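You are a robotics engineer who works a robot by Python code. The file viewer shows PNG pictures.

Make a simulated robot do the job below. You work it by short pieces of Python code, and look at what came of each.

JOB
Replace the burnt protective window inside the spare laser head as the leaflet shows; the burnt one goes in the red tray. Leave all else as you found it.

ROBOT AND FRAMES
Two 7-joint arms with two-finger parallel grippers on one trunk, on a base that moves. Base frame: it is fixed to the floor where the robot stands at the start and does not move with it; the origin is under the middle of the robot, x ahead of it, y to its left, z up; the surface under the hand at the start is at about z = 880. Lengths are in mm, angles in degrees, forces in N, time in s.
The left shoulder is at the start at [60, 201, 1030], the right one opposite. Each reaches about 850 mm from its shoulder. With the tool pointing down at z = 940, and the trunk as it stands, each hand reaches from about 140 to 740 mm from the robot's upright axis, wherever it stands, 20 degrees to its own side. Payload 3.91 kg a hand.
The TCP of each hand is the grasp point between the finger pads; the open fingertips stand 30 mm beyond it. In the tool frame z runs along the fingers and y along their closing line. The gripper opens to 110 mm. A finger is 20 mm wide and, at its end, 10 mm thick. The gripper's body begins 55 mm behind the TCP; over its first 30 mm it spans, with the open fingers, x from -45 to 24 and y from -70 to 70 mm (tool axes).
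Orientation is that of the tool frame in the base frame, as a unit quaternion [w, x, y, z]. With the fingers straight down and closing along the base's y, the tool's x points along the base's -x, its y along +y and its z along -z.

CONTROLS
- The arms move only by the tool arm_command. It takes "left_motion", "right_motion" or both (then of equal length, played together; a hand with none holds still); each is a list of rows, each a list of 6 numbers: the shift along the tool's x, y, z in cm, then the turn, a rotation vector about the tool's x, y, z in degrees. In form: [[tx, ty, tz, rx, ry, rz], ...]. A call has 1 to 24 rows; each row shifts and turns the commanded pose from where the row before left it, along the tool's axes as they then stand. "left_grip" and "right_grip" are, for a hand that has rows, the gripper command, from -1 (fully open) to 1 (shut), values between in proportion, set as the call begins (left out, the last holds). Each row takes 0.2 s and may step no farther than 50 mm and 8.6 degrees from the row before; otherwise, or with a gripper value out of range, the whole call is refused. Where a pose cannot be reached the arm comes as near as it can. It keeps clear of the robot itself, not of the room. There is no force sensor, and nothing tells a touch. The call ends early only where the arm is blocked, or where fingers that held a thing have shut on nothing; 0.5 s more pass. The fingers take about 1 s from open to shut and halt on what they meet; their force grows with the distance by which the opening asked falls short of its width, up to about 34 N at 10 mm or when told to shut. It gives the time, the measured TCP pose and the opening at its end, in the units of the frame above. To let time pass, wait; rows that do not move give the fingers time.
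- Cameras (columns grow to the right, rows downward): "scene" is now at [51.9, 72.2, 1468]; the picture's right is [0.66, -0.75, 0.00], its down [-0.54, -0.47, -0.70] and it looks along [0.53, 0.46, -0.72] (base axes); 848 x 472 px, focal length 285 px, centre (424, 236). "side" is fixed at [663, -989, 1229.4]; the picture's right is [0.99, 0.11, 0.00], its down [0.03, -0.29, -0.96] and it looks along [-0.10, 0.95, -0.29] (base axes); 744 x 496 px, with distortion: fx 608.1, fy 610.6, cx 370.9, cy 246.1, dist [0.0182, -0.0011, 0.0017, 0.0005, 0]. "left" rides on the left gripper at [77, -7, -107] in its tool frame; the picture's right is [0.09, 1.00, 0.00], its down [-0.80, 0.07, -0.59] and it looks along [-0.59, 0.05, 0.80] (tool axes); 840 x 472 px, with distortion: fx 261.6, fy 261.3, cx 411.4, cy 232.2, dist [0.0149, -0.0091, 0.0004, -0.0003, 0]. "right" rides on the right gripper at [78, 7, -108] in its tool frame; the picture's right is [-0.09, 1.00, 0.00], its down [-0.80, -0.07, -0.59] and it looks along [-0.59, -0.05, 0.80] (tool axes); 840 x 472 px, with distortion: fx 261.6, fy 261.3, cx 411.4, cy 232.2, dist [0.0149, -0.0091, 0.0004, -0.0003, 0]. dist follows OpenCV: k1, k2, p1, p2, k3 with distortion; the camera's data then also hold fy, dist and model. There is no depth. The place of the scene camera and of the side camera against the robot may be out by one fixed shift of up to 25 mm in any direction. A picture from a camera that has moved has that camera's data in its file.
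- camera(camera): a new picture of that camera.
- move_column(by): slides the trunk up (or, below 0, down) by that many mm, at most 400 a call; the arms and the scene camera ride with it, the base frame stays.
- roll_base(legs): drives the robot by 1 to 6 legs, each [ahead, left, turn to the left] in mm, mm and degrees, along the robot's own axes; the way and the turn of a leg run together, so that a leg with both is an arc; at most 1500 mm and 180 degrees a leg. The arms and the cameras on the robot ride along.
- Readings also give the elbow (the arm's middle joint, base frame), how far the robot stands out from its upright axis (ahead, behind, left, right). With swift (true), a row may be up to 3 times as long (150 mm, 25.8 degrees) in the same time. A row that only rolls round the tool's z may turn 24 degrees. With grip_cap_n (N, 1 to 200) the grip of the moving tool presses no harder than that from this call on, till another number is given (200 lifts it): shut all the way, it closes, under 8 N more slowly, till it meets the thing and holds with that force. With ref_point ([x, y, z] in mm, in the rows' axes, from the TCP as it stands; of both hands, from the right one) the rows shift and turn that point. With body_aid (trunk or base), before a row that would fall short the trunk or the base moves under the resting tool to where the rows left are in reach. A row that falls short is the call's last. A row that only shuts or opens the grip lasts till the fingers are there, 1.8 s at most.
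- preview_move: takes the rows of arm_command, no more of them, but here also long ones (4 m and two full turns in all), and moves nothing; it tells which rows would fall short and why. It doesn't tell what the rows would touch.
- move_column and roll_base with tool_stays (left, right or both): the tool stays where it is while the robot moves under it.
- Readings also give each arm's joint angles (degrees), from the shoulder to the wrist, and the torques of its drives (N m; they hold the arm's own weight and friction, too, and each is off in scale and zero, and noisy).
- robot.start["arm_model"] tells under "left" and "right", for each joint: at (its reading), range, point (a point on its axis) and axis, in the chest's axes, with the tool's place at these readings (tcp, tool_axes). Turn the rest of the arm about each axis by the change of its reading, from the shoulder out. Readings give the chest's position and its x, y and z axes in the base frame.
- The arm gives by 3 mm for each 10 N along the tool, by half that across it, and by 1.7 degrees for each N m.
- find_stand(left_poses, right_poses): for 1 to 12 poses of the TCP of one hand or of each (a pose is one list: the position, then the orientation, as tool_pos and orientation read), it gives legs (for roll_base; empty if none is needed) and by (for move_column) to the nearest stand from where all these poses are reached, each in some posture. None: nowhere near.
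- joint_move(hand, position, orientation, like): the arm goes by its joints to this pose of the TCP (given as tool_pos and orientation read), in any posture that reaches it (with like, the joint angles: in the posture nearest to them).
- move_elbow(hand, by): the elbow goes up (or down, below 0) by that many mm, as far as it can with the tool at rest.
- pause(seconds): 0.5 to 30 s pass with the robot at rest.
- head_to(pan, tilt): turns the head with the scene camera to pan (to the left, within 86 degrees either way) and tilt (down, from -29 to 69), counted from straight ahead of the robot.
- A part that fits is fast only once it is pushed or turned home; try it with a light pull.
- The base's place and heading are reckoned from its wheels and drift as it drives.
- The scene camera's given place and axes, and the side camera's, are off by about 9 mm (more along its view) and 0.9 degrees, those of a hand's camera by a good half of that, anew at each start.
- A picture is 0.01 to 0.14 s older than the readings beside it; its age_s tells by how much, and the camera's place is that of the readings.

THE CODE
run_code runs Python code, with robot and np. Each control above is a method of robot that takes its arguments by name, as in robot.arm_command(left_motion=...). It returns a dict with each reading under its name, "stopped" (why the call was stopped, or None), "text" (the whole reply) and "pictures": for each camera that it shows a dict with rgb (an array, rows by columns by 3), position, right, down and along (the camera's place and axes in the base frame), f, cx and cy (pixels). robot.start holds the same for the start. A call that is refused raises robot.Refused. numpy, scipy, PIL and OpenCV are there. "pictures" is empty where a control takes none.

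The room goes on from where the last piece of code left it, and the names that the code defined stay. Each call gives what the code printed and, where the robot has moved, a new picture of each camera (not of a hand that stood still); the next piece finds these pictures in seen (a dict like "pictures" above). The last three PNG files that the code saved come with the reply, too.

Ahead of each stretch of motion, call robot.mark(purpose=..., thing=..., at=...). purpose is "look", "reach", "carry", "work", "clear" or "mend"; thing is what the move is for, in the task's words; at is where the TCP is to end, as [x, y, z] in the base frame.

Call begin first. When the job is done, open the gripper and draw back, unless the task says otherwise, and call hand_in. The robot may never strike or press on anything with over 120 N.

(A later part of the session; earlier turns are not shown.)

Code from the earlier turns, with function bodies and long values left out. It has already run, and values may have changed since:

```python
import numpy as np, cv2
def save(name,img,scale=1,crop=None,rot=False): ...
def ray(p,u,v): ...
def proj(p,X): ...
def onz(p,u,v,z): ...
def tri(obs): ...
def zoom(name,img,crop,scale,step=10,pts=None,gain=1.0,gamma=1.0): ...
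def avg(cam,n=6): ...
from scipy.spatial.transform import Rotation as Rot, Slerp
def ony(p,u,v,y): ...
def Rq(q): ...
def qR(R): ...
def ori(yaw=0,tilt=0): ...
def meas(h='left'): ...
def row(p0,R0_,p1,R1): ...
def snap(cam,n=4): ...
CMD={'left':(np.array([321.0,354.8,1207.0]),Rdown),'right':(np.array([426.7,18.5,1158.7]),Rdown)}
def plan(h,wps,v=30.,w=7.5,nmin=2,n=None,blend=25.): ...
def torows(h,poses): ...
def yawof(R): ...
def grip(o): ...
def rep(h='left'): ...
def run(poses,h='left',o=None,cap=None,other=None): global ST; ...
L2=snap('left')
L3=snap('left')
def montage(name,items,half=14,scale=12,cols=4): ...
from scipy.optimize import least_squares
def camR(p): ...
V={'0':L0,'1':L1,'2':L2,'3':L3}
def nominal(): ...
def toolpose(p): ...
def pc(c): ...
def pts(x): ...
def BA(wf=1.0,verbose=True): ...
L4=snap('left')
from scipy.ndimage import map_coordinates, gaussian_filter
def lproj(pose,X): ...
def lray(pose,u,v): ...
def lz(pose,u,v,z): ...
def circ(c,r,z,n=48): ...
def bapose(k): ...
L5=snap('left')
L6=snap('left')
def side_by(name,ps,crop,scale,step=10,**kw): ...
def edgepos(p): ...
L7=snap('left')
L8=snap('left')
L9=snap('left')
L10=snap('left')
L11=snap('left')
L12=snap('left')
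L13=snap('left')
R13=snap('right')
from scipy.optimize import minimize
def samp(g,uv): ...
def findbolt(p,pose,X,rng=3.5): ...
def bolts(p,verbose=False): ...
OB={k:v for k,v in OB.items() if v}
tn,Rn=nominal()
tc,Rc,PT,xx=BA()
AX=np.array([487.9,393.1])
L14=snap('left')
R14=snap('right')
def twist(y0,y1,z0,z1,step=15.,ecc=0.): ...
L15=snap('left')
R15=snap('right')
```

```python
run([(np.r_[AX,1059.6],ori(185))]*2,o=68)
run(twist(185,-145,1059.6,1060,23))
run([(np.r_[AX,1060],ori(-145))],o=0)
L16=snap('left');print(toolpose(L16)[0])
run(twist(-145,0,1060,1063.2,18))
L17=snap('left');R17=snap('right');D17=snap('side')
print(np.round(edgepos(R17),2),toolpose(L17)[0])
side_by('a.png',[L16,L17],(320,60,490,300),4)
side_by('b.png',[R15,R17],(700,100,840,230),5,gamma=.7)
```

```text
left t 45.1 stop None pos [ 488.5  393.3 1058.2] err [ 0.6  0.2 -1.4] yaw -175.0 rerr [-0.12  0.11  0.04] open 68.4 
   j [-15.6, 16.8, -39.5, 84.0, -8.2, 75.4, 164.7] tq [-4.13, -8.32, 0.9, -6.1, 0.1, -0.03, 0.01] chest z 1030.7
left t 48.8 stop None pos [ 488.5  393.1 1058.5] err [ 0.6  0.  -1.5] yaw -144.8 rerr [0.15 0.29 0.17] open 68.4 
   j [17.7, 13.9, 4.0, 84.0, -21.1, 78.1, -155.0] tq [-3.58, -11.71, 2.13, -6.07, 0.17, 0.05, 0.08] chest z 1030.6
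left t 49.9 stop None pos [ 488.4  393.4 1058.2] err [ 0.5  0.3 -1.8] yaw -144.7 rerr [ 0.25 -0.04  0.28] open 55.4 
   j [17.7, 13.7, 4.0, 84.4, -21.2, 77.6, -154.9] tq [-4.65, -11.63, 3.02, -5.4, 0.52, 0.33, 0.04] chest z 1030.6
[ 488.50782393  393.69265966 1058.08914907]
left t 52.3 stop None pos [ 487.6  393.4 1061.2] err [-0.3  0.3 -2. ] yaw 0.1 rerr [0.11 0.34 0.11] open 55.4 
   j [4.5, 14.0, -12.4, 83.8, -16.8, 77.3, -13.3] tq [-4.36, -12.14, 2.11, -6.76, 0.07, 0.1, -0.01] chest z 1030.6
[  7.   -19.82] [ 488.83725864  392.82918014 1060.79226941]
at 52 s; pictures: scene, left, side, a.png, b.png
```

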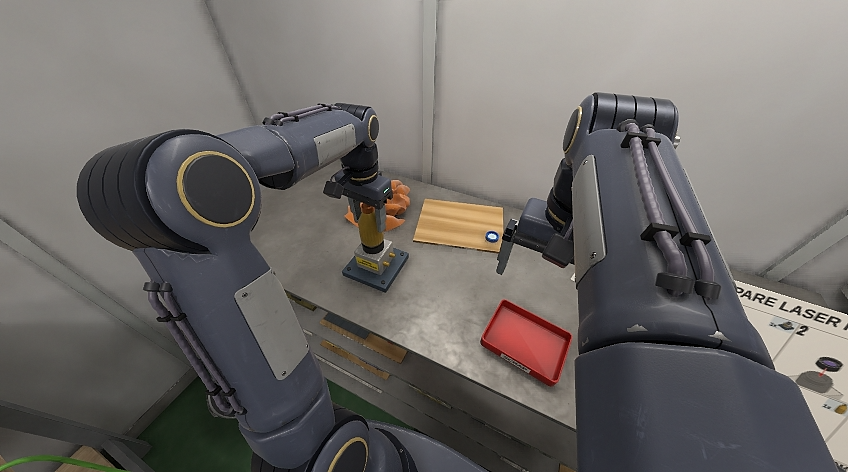

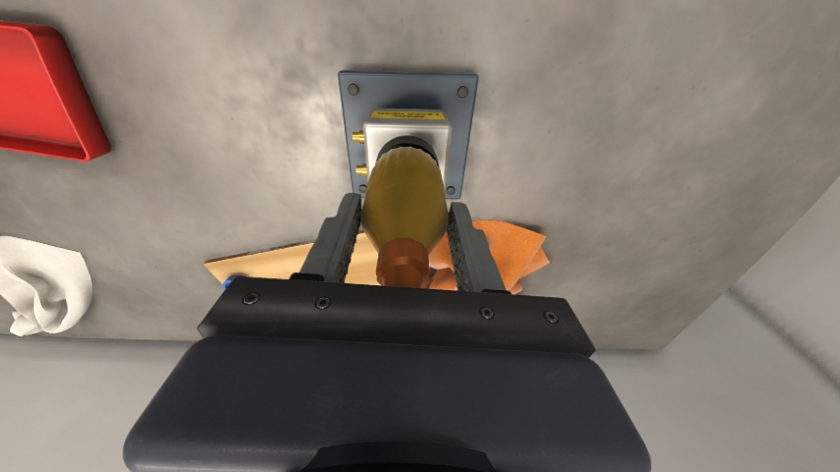

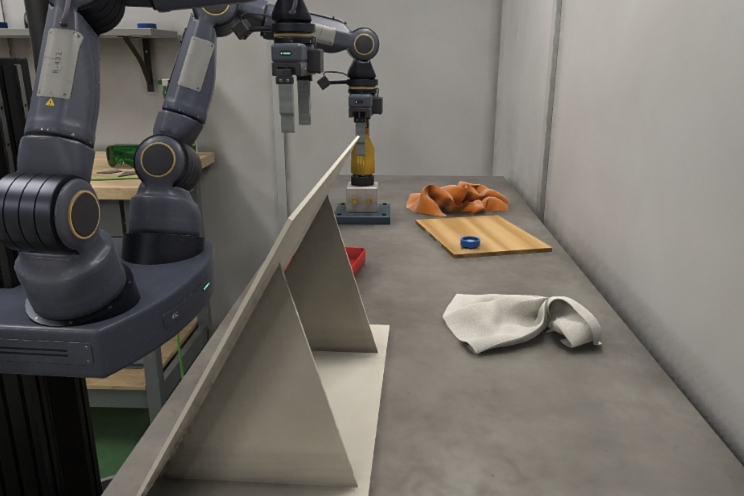

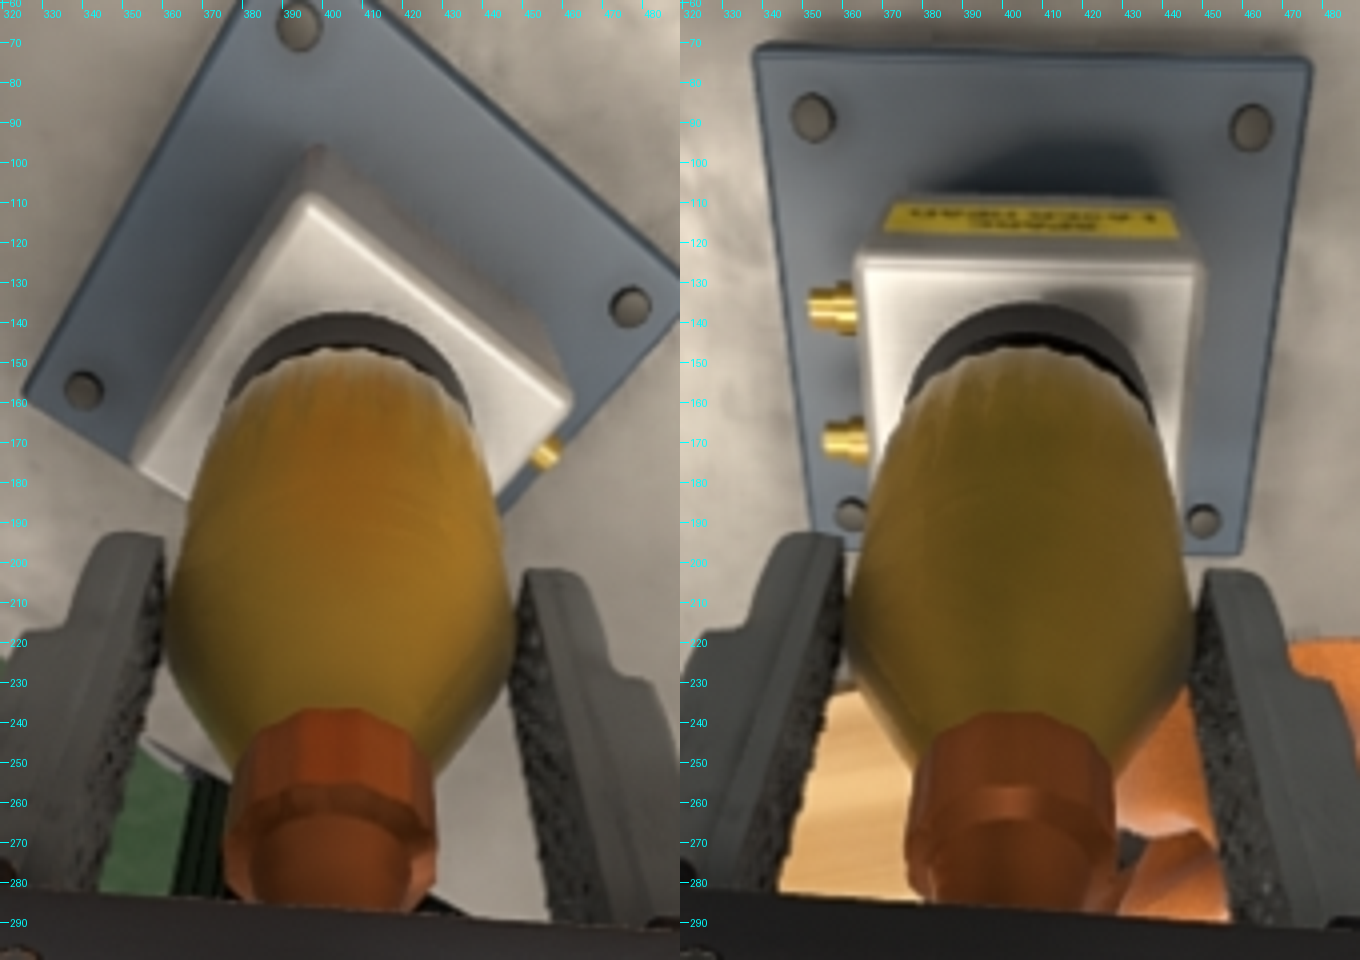

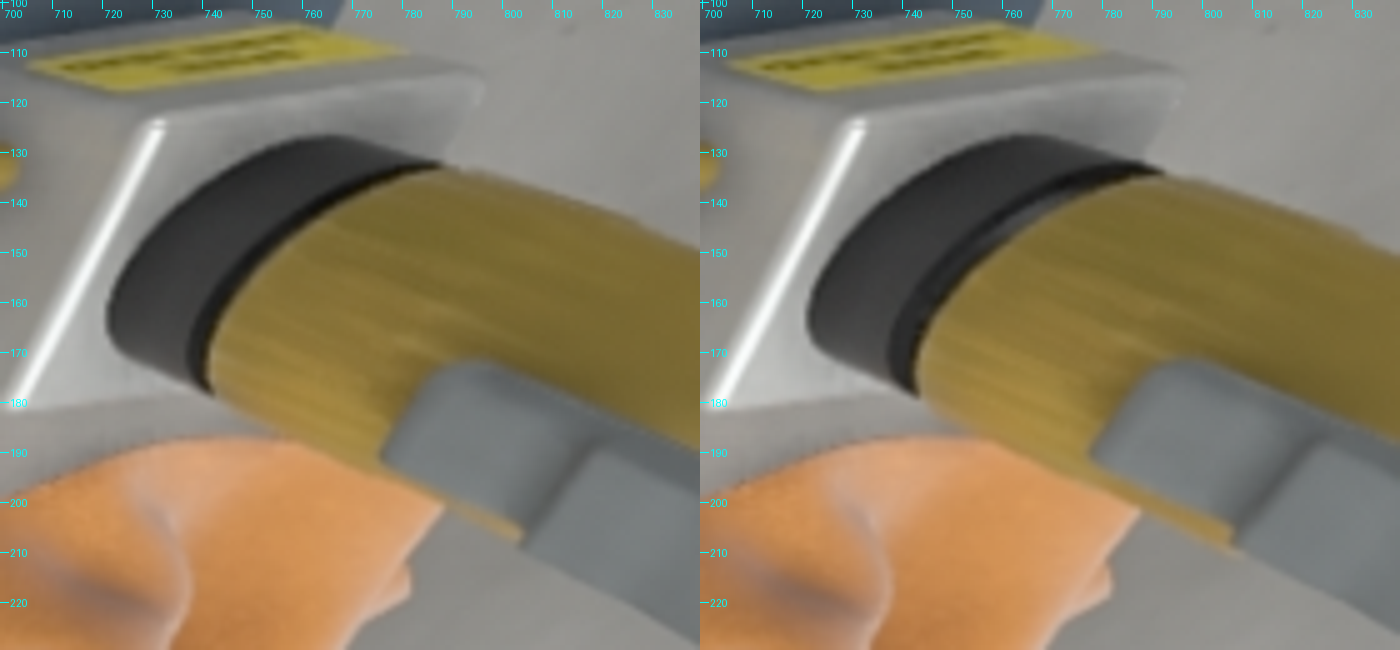

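```python
def vpose(p,extra=None,verbose=True):
    """tool pose from readings + bolts seen in the left picture"""
    p0,R0_=toolpose(p);o=bolts(p)
    if extra:o.update(extra)
    if not o: return p0,R0_
    X=np.array([PT[n] for n in o]);U=np.array(list(o.values()))
    f=lambda d:np.r_[d[:3]/.5,d[3:]/.08,(lproj((p0+d[:3],Rot.from_rotvec(d[3:],degrees=True)*R0_),X)-U).ravel()/.25]
    d=least_squares(f,np.zeros(6)).x
    if verbose: print('vpose',(p0+d[:3]).round(2),'from',p0.round(2),list(o))
    return p0+d[:3],Rot.from_rotvec(d[3:],degrees=True)*R0_
pp,RR=vpose(L17);print((RR*ori(0).inv()).as_rotvec(degrees=True))
CMD['left']=(pp+[0,0,.3],Rot.from_rotvec([.05,.12,.1],degrees=True)*ori(0))
CONE=np.array([668.,328.])
robot.mark(purpose="carry",thing="cone with nozzle, to the board",at=[*CONE,963])
run(plan('left',[([488.2,393.1,1085],ori(0))],v=7)[:-1]+[(np.array([488.2,393.1,z]),ori(0)) for z in(1091,1101,1112,1124,1135,1140)])
L18=snap('left');R18=snap('right');D18=snap('side');C18=snap('scene')
vpose(L18)
zoom('a.png',D18['rgb'],(330,80,400,200),10)
zoom('b.png',R18['rgb'],(700,100,840,230),8,gamma=.7)
```

```text
vpose [ 488.56  392.47 1060.93] from [ 488.84  392.83 1060.79] ['nr', 'nl', 'fl']
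[0.07307597 0.25185749 0.15648064]
left t 54.8 stop None pos [ 488.9  394.  1141.1] err [0.7 0.9 1.1] yaw -0.2 rerr [ 0.11  0.23 -0.23] open 55.4 
   j [1.9, 12.7, -11.2, 71.6, -17.3, 91.4, -13.9] tq [-4.02, -11.43, 1.98, -7.39, 0.11, 0.1, -0.01] chest z 1030.6
vpose [ 488.04  392.91 1140.72] from [ 488.55  393.35 1140.95] ['nr', 'nl', 'fl']
at 55 s; pictures: scene, left, side, a.png, b.png
```

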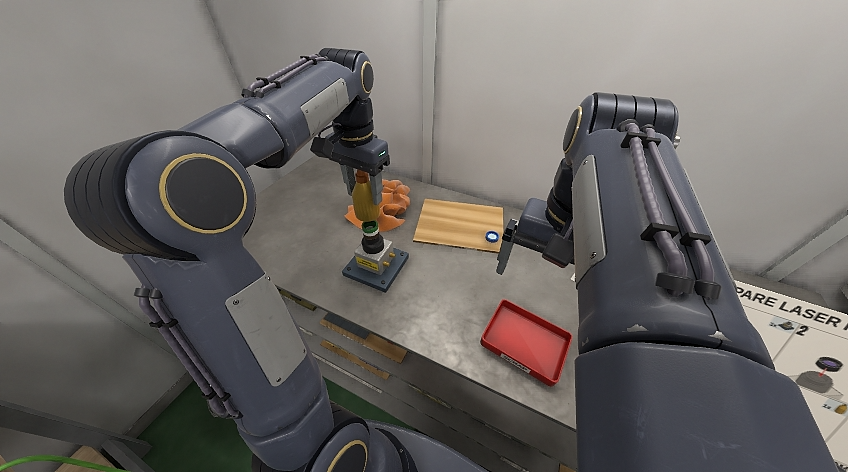

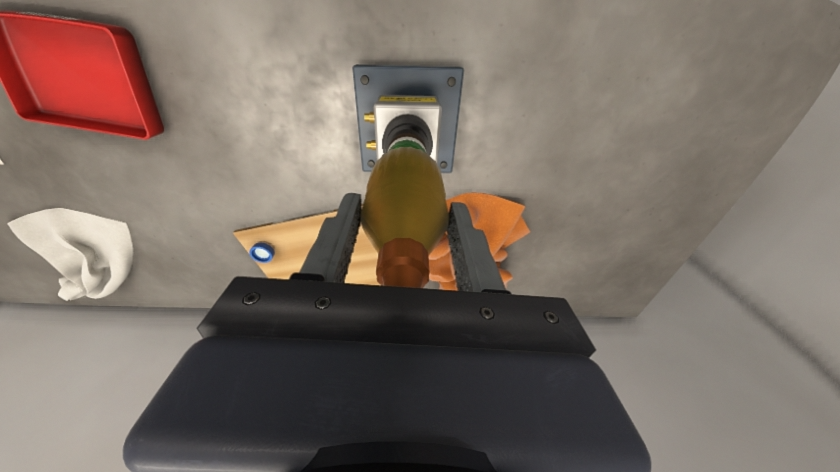

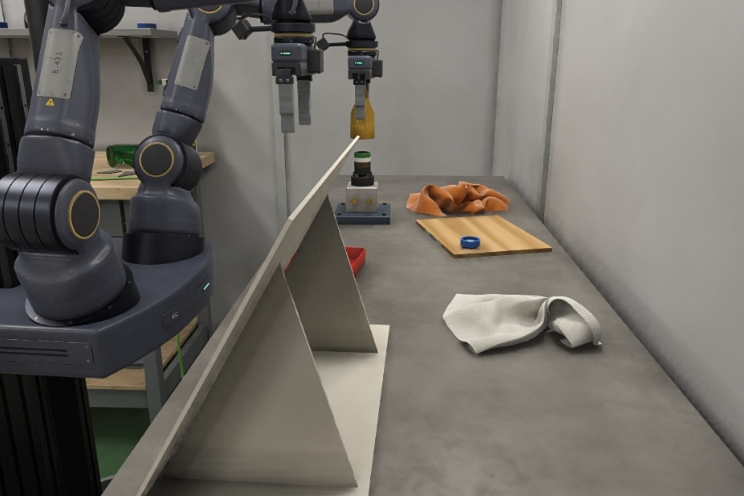

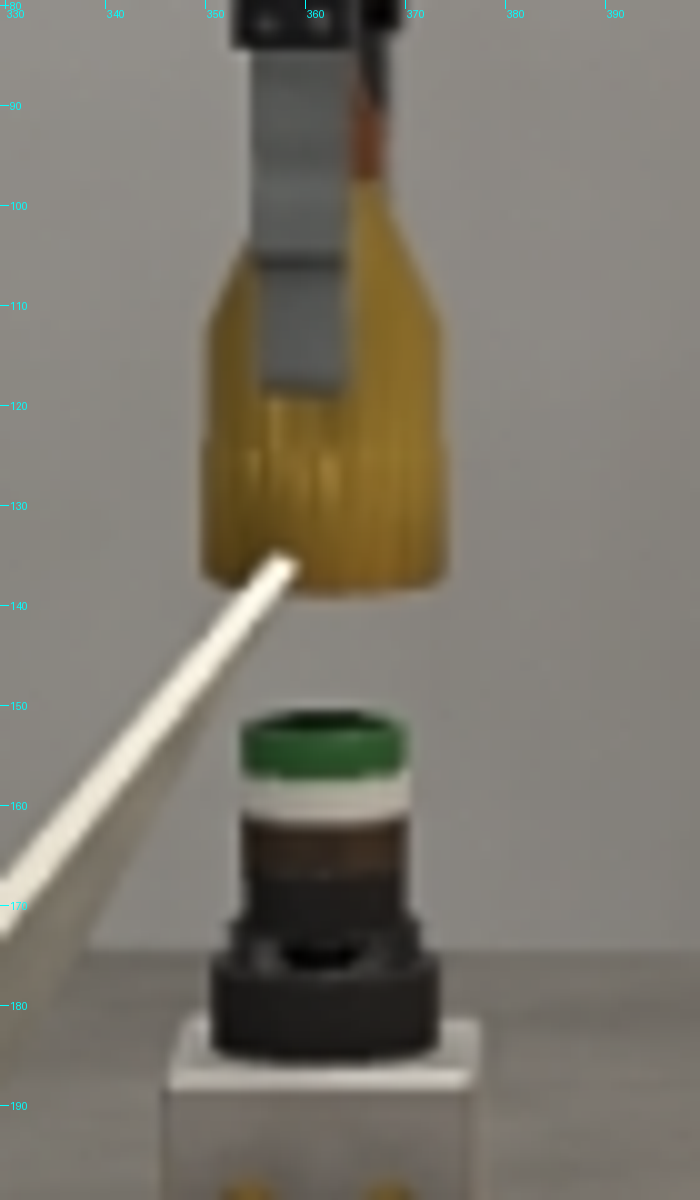

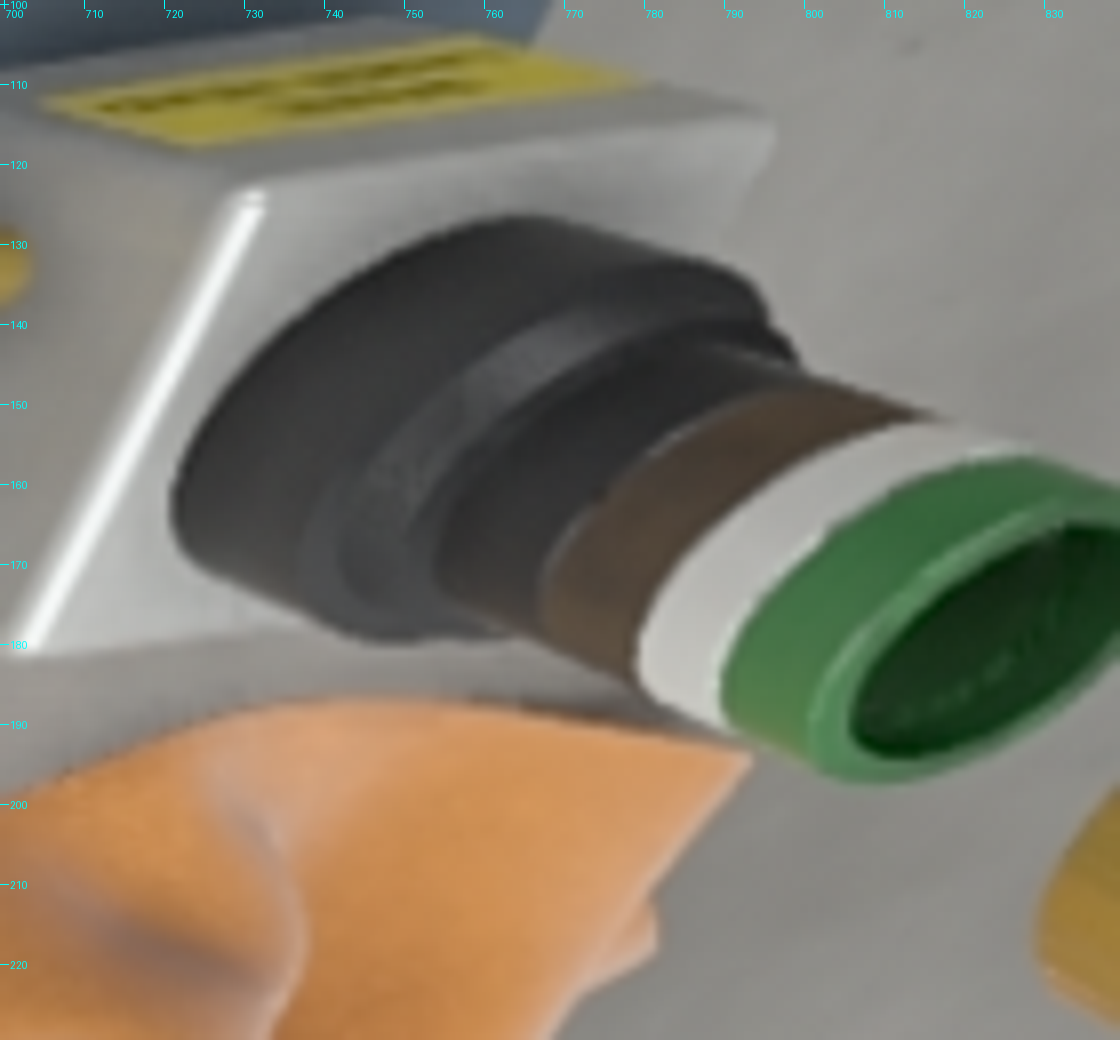

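```python
ps=plan('left',[([590,356,1135],ori(0)),([*CONE,1060],ori(0)),([*CONE,976],ori(0))],v=28,blend=50)
print(len(ps),robot.preview_move(left_motion=torows('left',ps))['text'])
run(ps)
L19=snap('left');D19=snap('side');R19=snap('right')
po=vpose(L19)
it=[(L19,*lproj(po,PT[n])[0]) for n in('b1','b4','gl','b2')]+[(L18,*lproj(toolpose(L18),PT[n])[0]) for n in('b4','gl')]+[(L10,*lproj(toolpose(L10),PT[n])[0]) for n in('b1','b2')]
print([np.round(i[1:],1) for i in it])
montage('a.png',it,half=20,scale=9)
zoom('b.png',D19['rgb'],(400,150,500,260),9)
```

```text
13 every row is in reach
left t 57.7 stop None pos [668.8 328.  976. ] err [0.8 0.  0. ] yaw -0.1 rerr [ 0.11  0.34 -0.11] open 55.4 
   j [3.0, 48.2, -8.8, 49.4, -13.6, 79.9, -6.7] tq [-7.84, -20.63, 1.23, -7.17, 0.04, 0.0, 0.08] chest z 1031.4
[array([448.9, 101.9]), array([137.7, 179.2]), array([201.5, 223.3]), array([473.5, 289.9]), array([232.2, 231.7]), array([261.3, 251.9]), array([283.1, 132.9]), array([176.2, 217.6])]
at 58 s; pictures: scene, left, side, a.png, b.png
```

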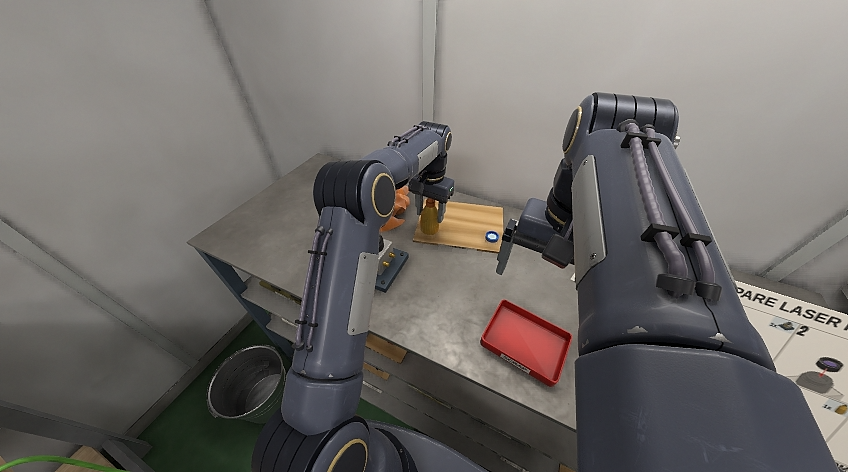

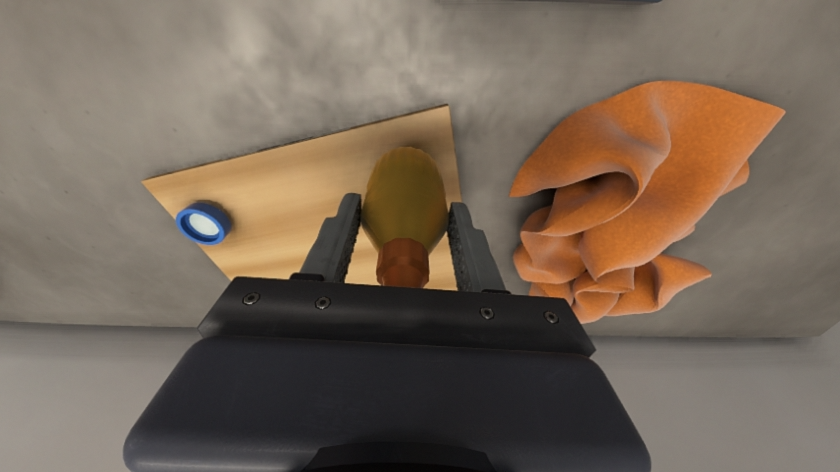

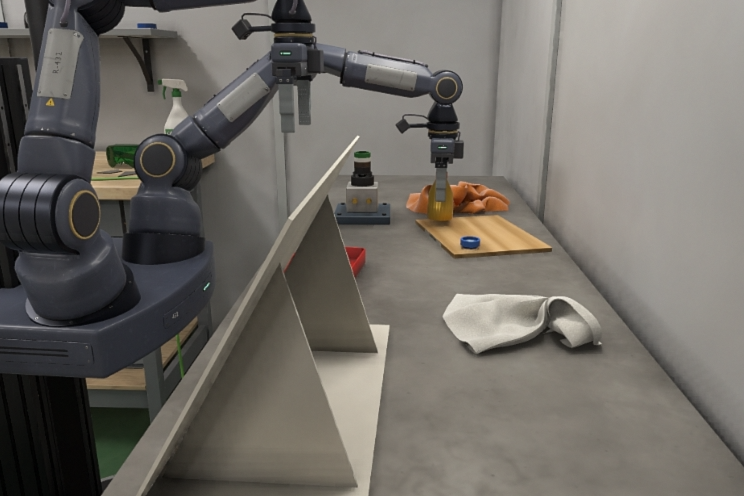

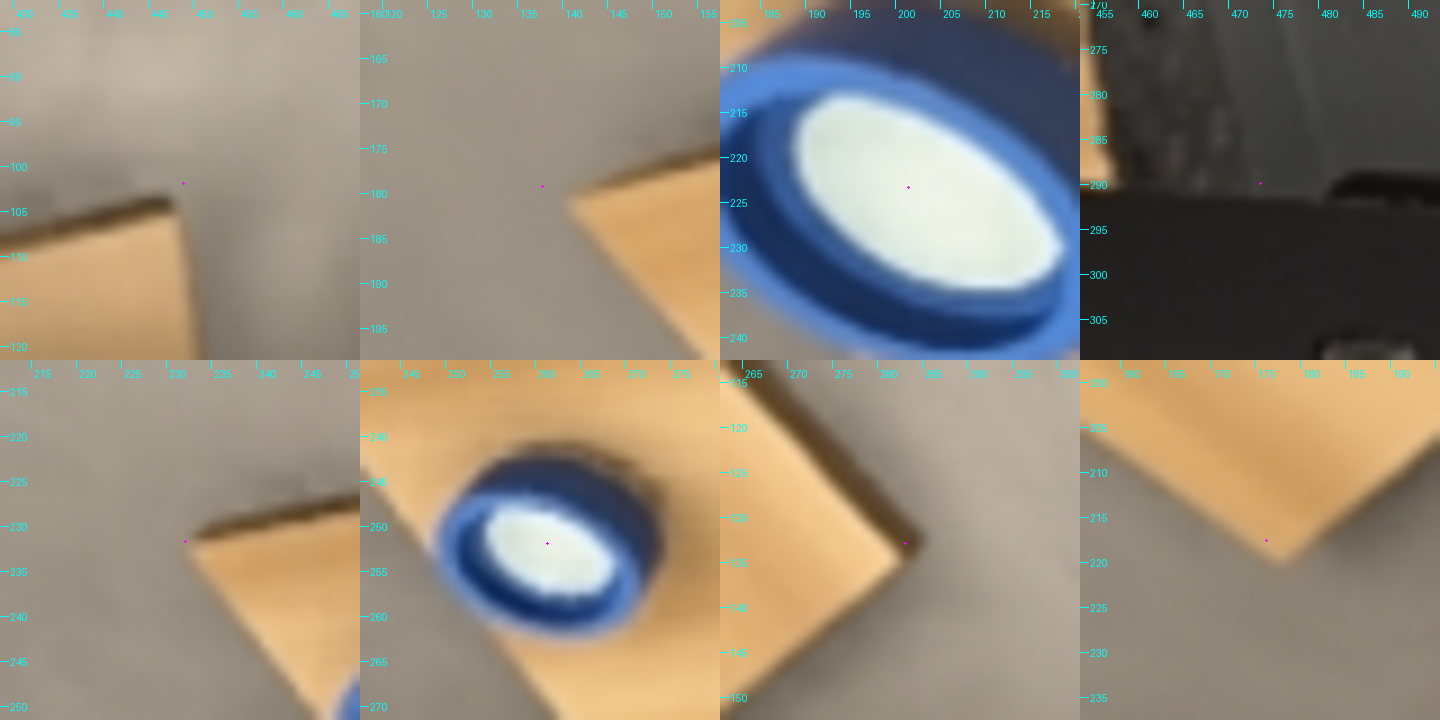

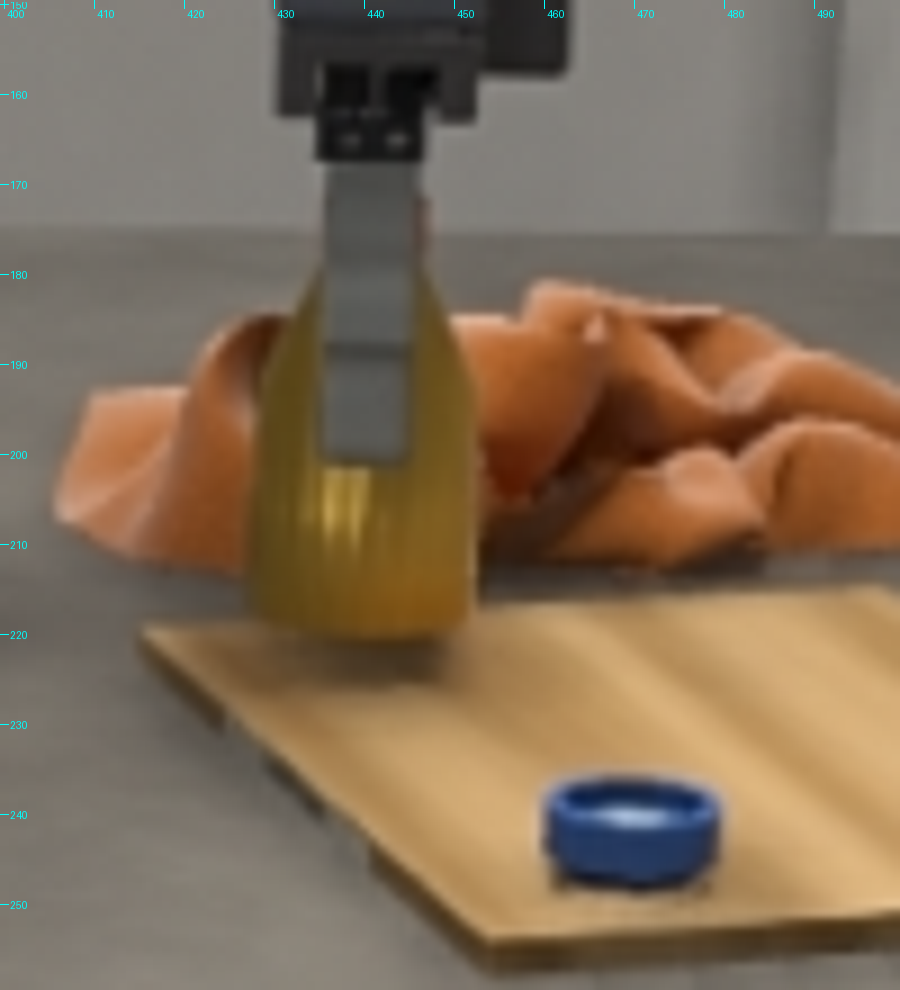

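```python
V['18']=L18;V['19']=L19
OB['18']=bolts(L18);OB['18'].update(b4=(232.4,232.2),gl=(261.4,252.6))
OB['19']=dict(b1=(448.4,105.0),b4=(140.2,181.2),gl=(203.8,223.6))
OB['10'].update(b1=(282.7,134.7),b2=(177.9,220.5))
tc,Rc,PT,xx=BA()
```

```text
fing [[0.6, 0.8], [0.6, 0.6], [-1.3, 0.4], [-1.8, 0.6]]
0 [ 270.7  355.3 1206.4] [ 0.41 -0.11  0.13 -0.01 -0.05  0.03] 0.66
1 [ 320.8  354.8 1207. ] [-0.02  0.23  0.07  0.03 -0.01  0.02] 0.23
2 [ 443.5  378.7 1190.3] [-0.04 -0.17  0.38 -0.03  0.01  0.05] 0.58
3 [ 481.7  385.1 1150.9] [ 0.63 -0.31 -0.11 -0.04 -0.05  0.21] 0.35
4 [ 488.4  393.2 1057.6] [ 0.71  0.3  -0.36  0.09  0.02 -0.04] 0.24
5 [ 487.5  392.9 1055.2] [-0.17  0.14  0.1   0.01  0.02  0.03] 0.2
6 [ 488.   392.7 1055.9] [ 0.15  0.67 -0.01  0.05 -0.01  0.06] 0.32
7 [ 487.6  393.  1057.3] [ 0.    0.    0.01 -0.01  0.01 -0.07] 0.37
8 [ 487.5  393.2 1057. ] [ 0.08  0.12 -0.16  0.   -0.01 -0.05] 0.25
9 [ 487.5  392.9 1055.9] [ 0.04 -0.18  0.07 -0.01 -0.    0.04] 0.23
10 [ 488.1  393.2 1057.3] [-0.04  0.06 -0.28 -0.    0.09 -0.23] 0.48
11 [ 487.7  393.3 1057.7] [-0.08 -0.65 -0.02 -0.06  0.   -0.12] 0.45
12 [ 486.9  392.6 1057.5] [-0.76  0.32  0.12  0.03  0.06  0.05] 0.23
13 [ 488.7  393.1 1059.1] [ 0.16 -0.31 -0.22 -0.02 -0.01 -0.04] 0.19
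18 [ 488.4  393.  1140.7] [-0.19 -0.35 -0.3  -0.02  0.05  0.07] 0.31
19 [668.1 328.7 975.9] [-0.51  0.13  0.58 -0.03 -0.    0.01] 0.43
cam [  88.7   -4.5 -114.1] [-0.04  0.21 -0.7   9.34] sd [0.44 0.32 0.61 0.05 0.08 0.13]
head [ 488.1  393.3  899.    50.9    4.7 1107.   887.1] [0.2 0.2 0.8 0.1 0.1 0.8 1. ] board [613. 354. 801. 419. 885. 172. 696. 109.] glass [728.8 154.3 896.7] cost 61.2
at 58 s; pictures: none, as the robot has not moved
```

```python
run([(np.r_[CONE,z],ori(0)) for z in(972,967,963.5,961.8)])
L20=snap('left');D20=snap('side');print(toolpose(L20)[0])
side_by('b.png',[D19,D20],(410,180,470,240),10)
```

```text
left t 58.8 stop None pos [668.3 327.1 963.6] err [ 0.3 -0.9  1.8] yaw -0.2 rerr [ 0.11  0.23 -0.23] open 55.4 
   j [3.3, 48.8, -8.9, 50.7, -13.6, 78.0, -6.6] tq [-7.15, -19.74, 1.36, -6.53, 0.15, 0.02, 0.07] chest z 1031.5
[669.00535197 328.04329379 963.21440945]
at 59 s; pictures: scene, left, side, b.png
```

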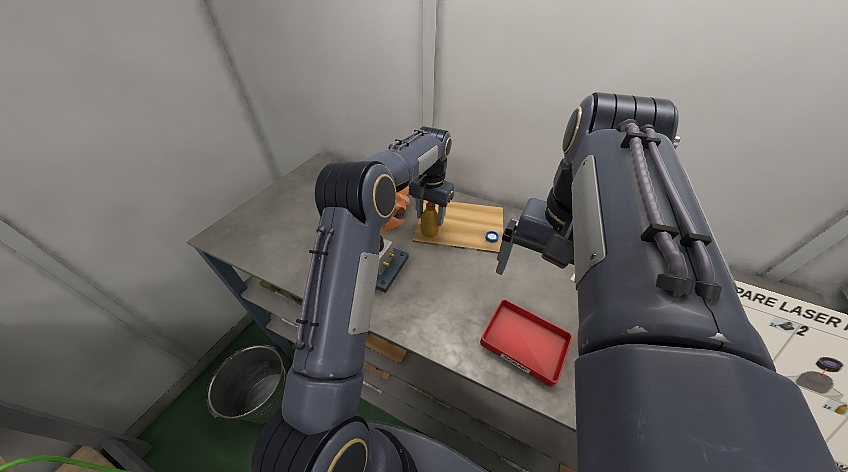

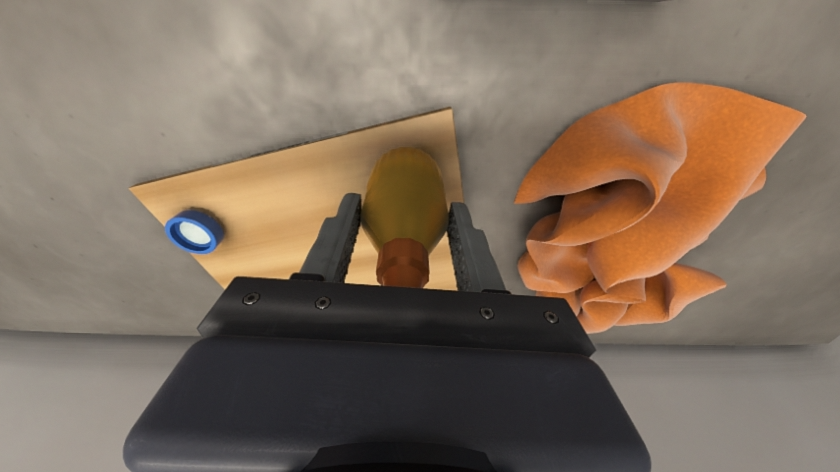

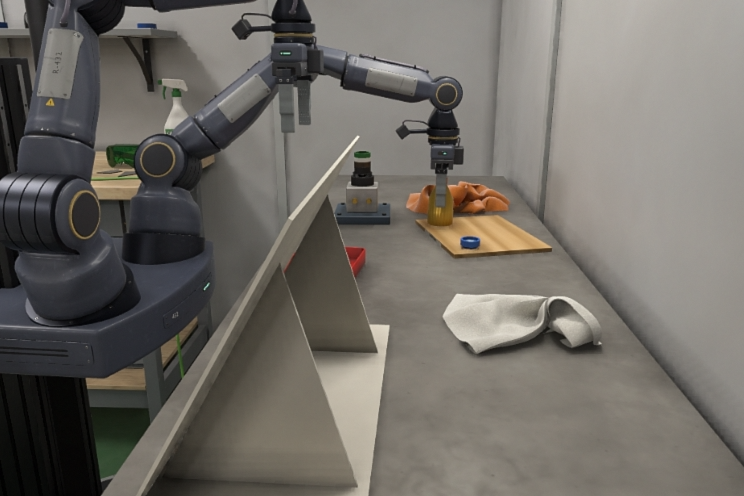

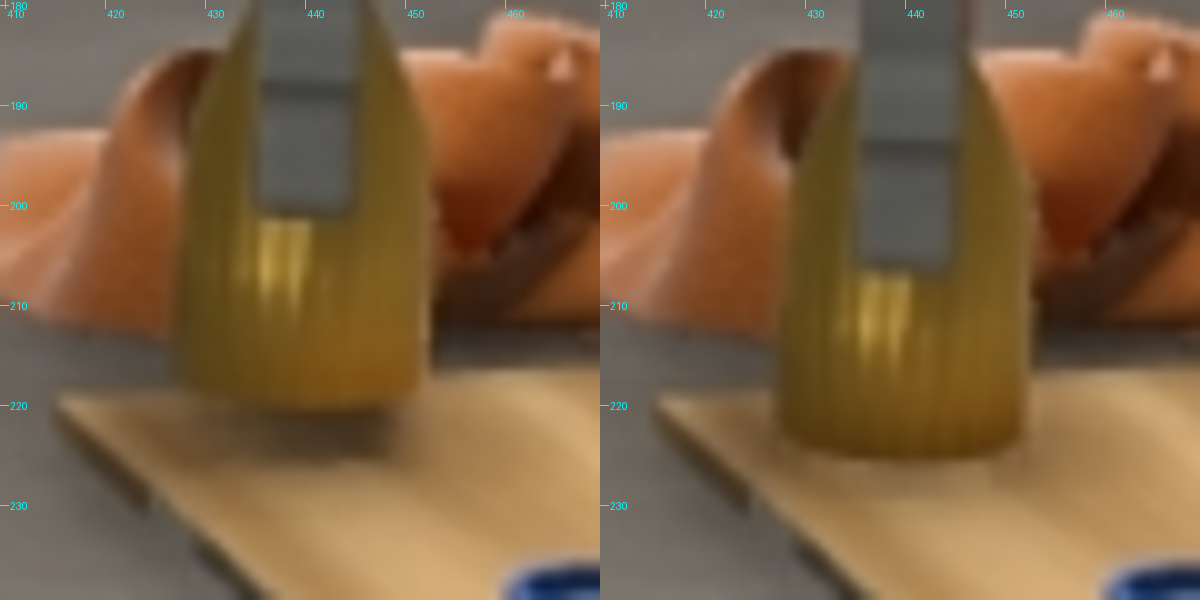

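```python
for nm,v in dict(sealtop=152.4,spacertop=157.3,wintop=161.9,lenstop=167.3).items(): print(nm,ony(D18,361.5,v,370)[2]+4.6)
robot.mark(purpose="clear",thing="cone with nozzle",at=[*CONE,1060])
run([(np.r_[CONE,962.8],ori(0))]*2,o=70)
L21=snap('left');print(toolpose(L21)[0])
robot.mark(purpose="reach",thing="green seal",at=[*AX,1054])
run(plan('left',[([*CONE,1078],ori(0)),([*AX,1092],ori(0)),([*AX,1072],ori(0))],v=30,blend=35))
L22=snap('left');R22=snap('right');D22=snap('side');po=vpose(L22)
zoom('a.png',L22['rgb'],(350,125,460,235),10,pts=np.vstack([lproj(po,circ(PT['tip'],19,z)) for z in(1034,1023,1013,1001)]))
```

```text
sealtop 1034.5386020583094
spacertop 1023.5438520863569
wintop 1013.1745428959917
lenstop 1000.9425835089581
left t 59.5 stop None pos [669.2 327.8 963.7] err [ 1.2 -0.2  0.9] yaw -0.2 rerr [ 0.    0.23 -0.23] open 70.4 
   j [3.4, 48.9, -8.8, 50.3, -13.6, 78.3, -6.7] tq [-7.06, -18.21, 1.0, -6.31, 0.05, 0.04, 0.07] chest z 1031.5
[669.85950553 328.04417934 964.09612974]
left t 62.5 stop None pos [ 487.7  393.  1072.4] err [-0.2 -0.1  0.4] yaw -0.2 rerr [ 0.    0.23 -0.23] open 70.4 
   j [4.4, 13.5, -11.9, 82.4, -17.0, 79.3, -13.5] tq [-3.66, -10.56, 1.68, -5.89, 0.06, -0.04, 0.06] chest z 1031.1
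vpose [ 487.75  392.85 1072.85] from [ 488.32  393.2  1072.62] ['nr', 'nl', 'fr', 'fl']
at 63 s; pictures: scene, left, side, a.png
```

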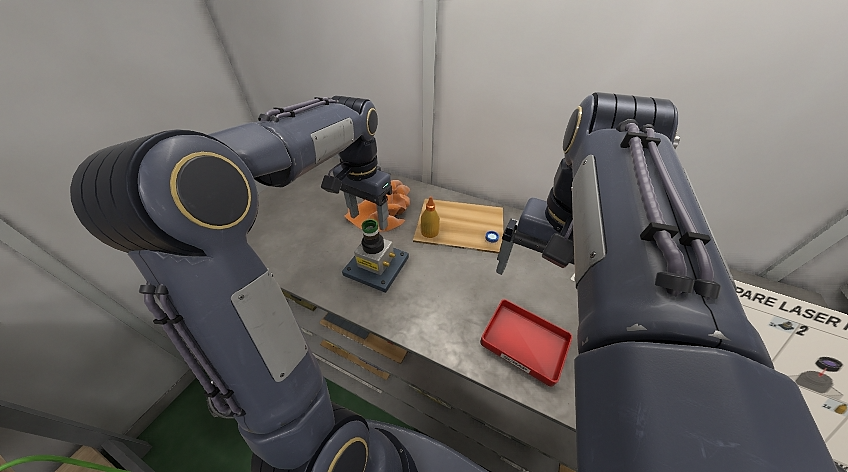

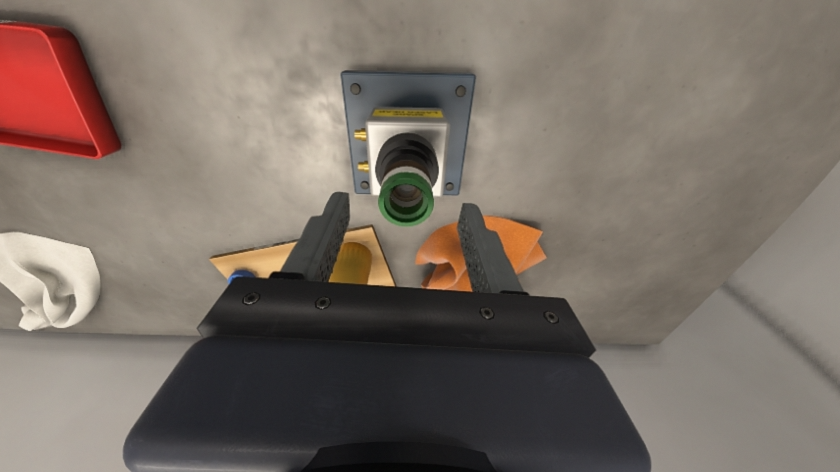

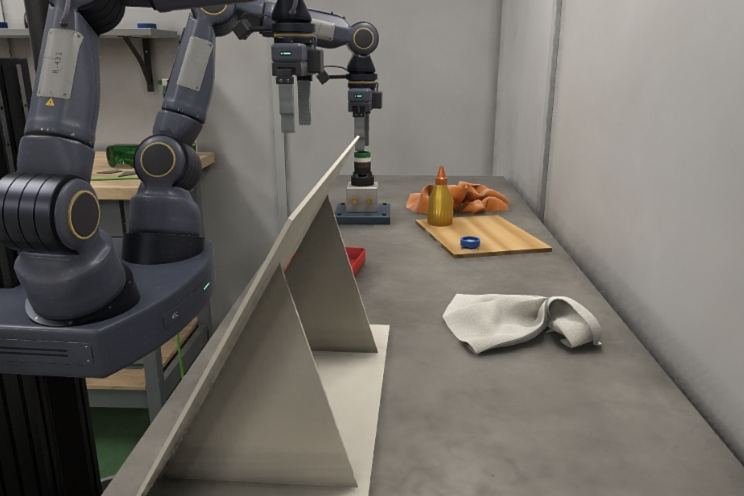

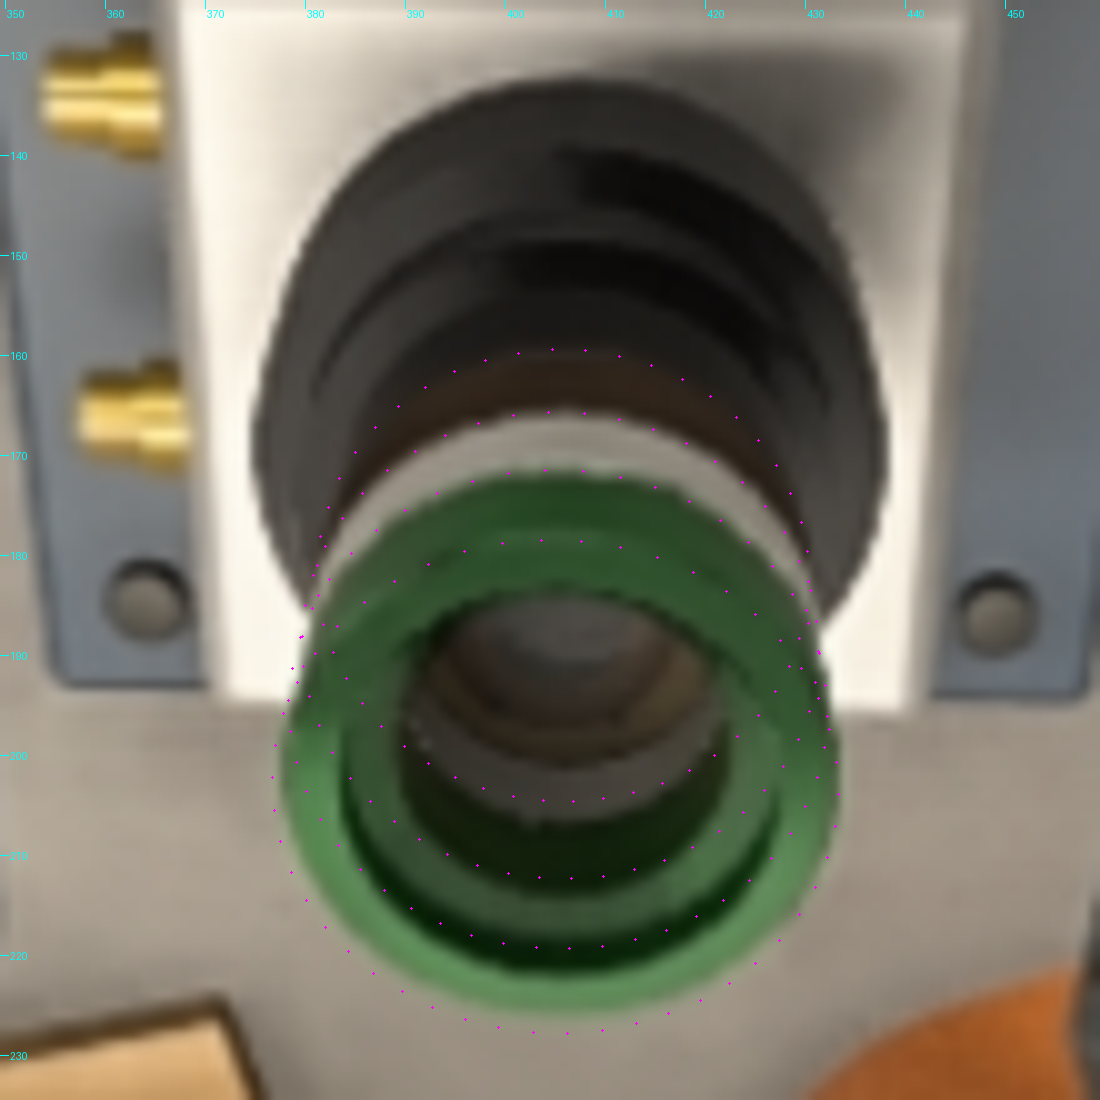

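```python
AX=np.array([488.1,393.3])
CMD['left']=(po[0].copy(),Rot.from_rotvec([.03,.2,-.15],degrees=True)*ori(0))
robot.mark(purpose="reach",thing="spacer with the green seal on it",at=[*AX,1044.5])
run([(np.r_[AX,z],ori(0)) for z in(1067,1058,1050,1046,1044.6)],o=50,cap=15)
L23=snap('left');R23=snap('right');D23=snap('side');po=vpose(L23)
zoom('a.png',L23['rgb'],(345,135,465,260),8)
zoom('b.png',R23['rgb'],(720,120,840,220),8,gamma=.7)
zoom('c.png',D23['rgb'],(340,135,385,190),14,step=5)
```

```text
left t 63.8 stop None pos [ 488.2  393.4 1044.4] err [ 0.1  0.1 -0.2] yaw 0.3 rerr [ 0.23 -0.23  0.34] open 49.5 
   j [5.5, 14.3, -12.4, 86.3, -16.9, 73.7, -13.2] tq [-4.28, -11.16, 1.83, -6.06, 0.01, -0.02, 0.06] chest z 1031.1
vpose [ 487.84  393.68 1043.99] from [ 488.13  393.96 1044.08] ['nl']
at 64 s; pictures: scene, left, side, a.png, b.png, c.png
```

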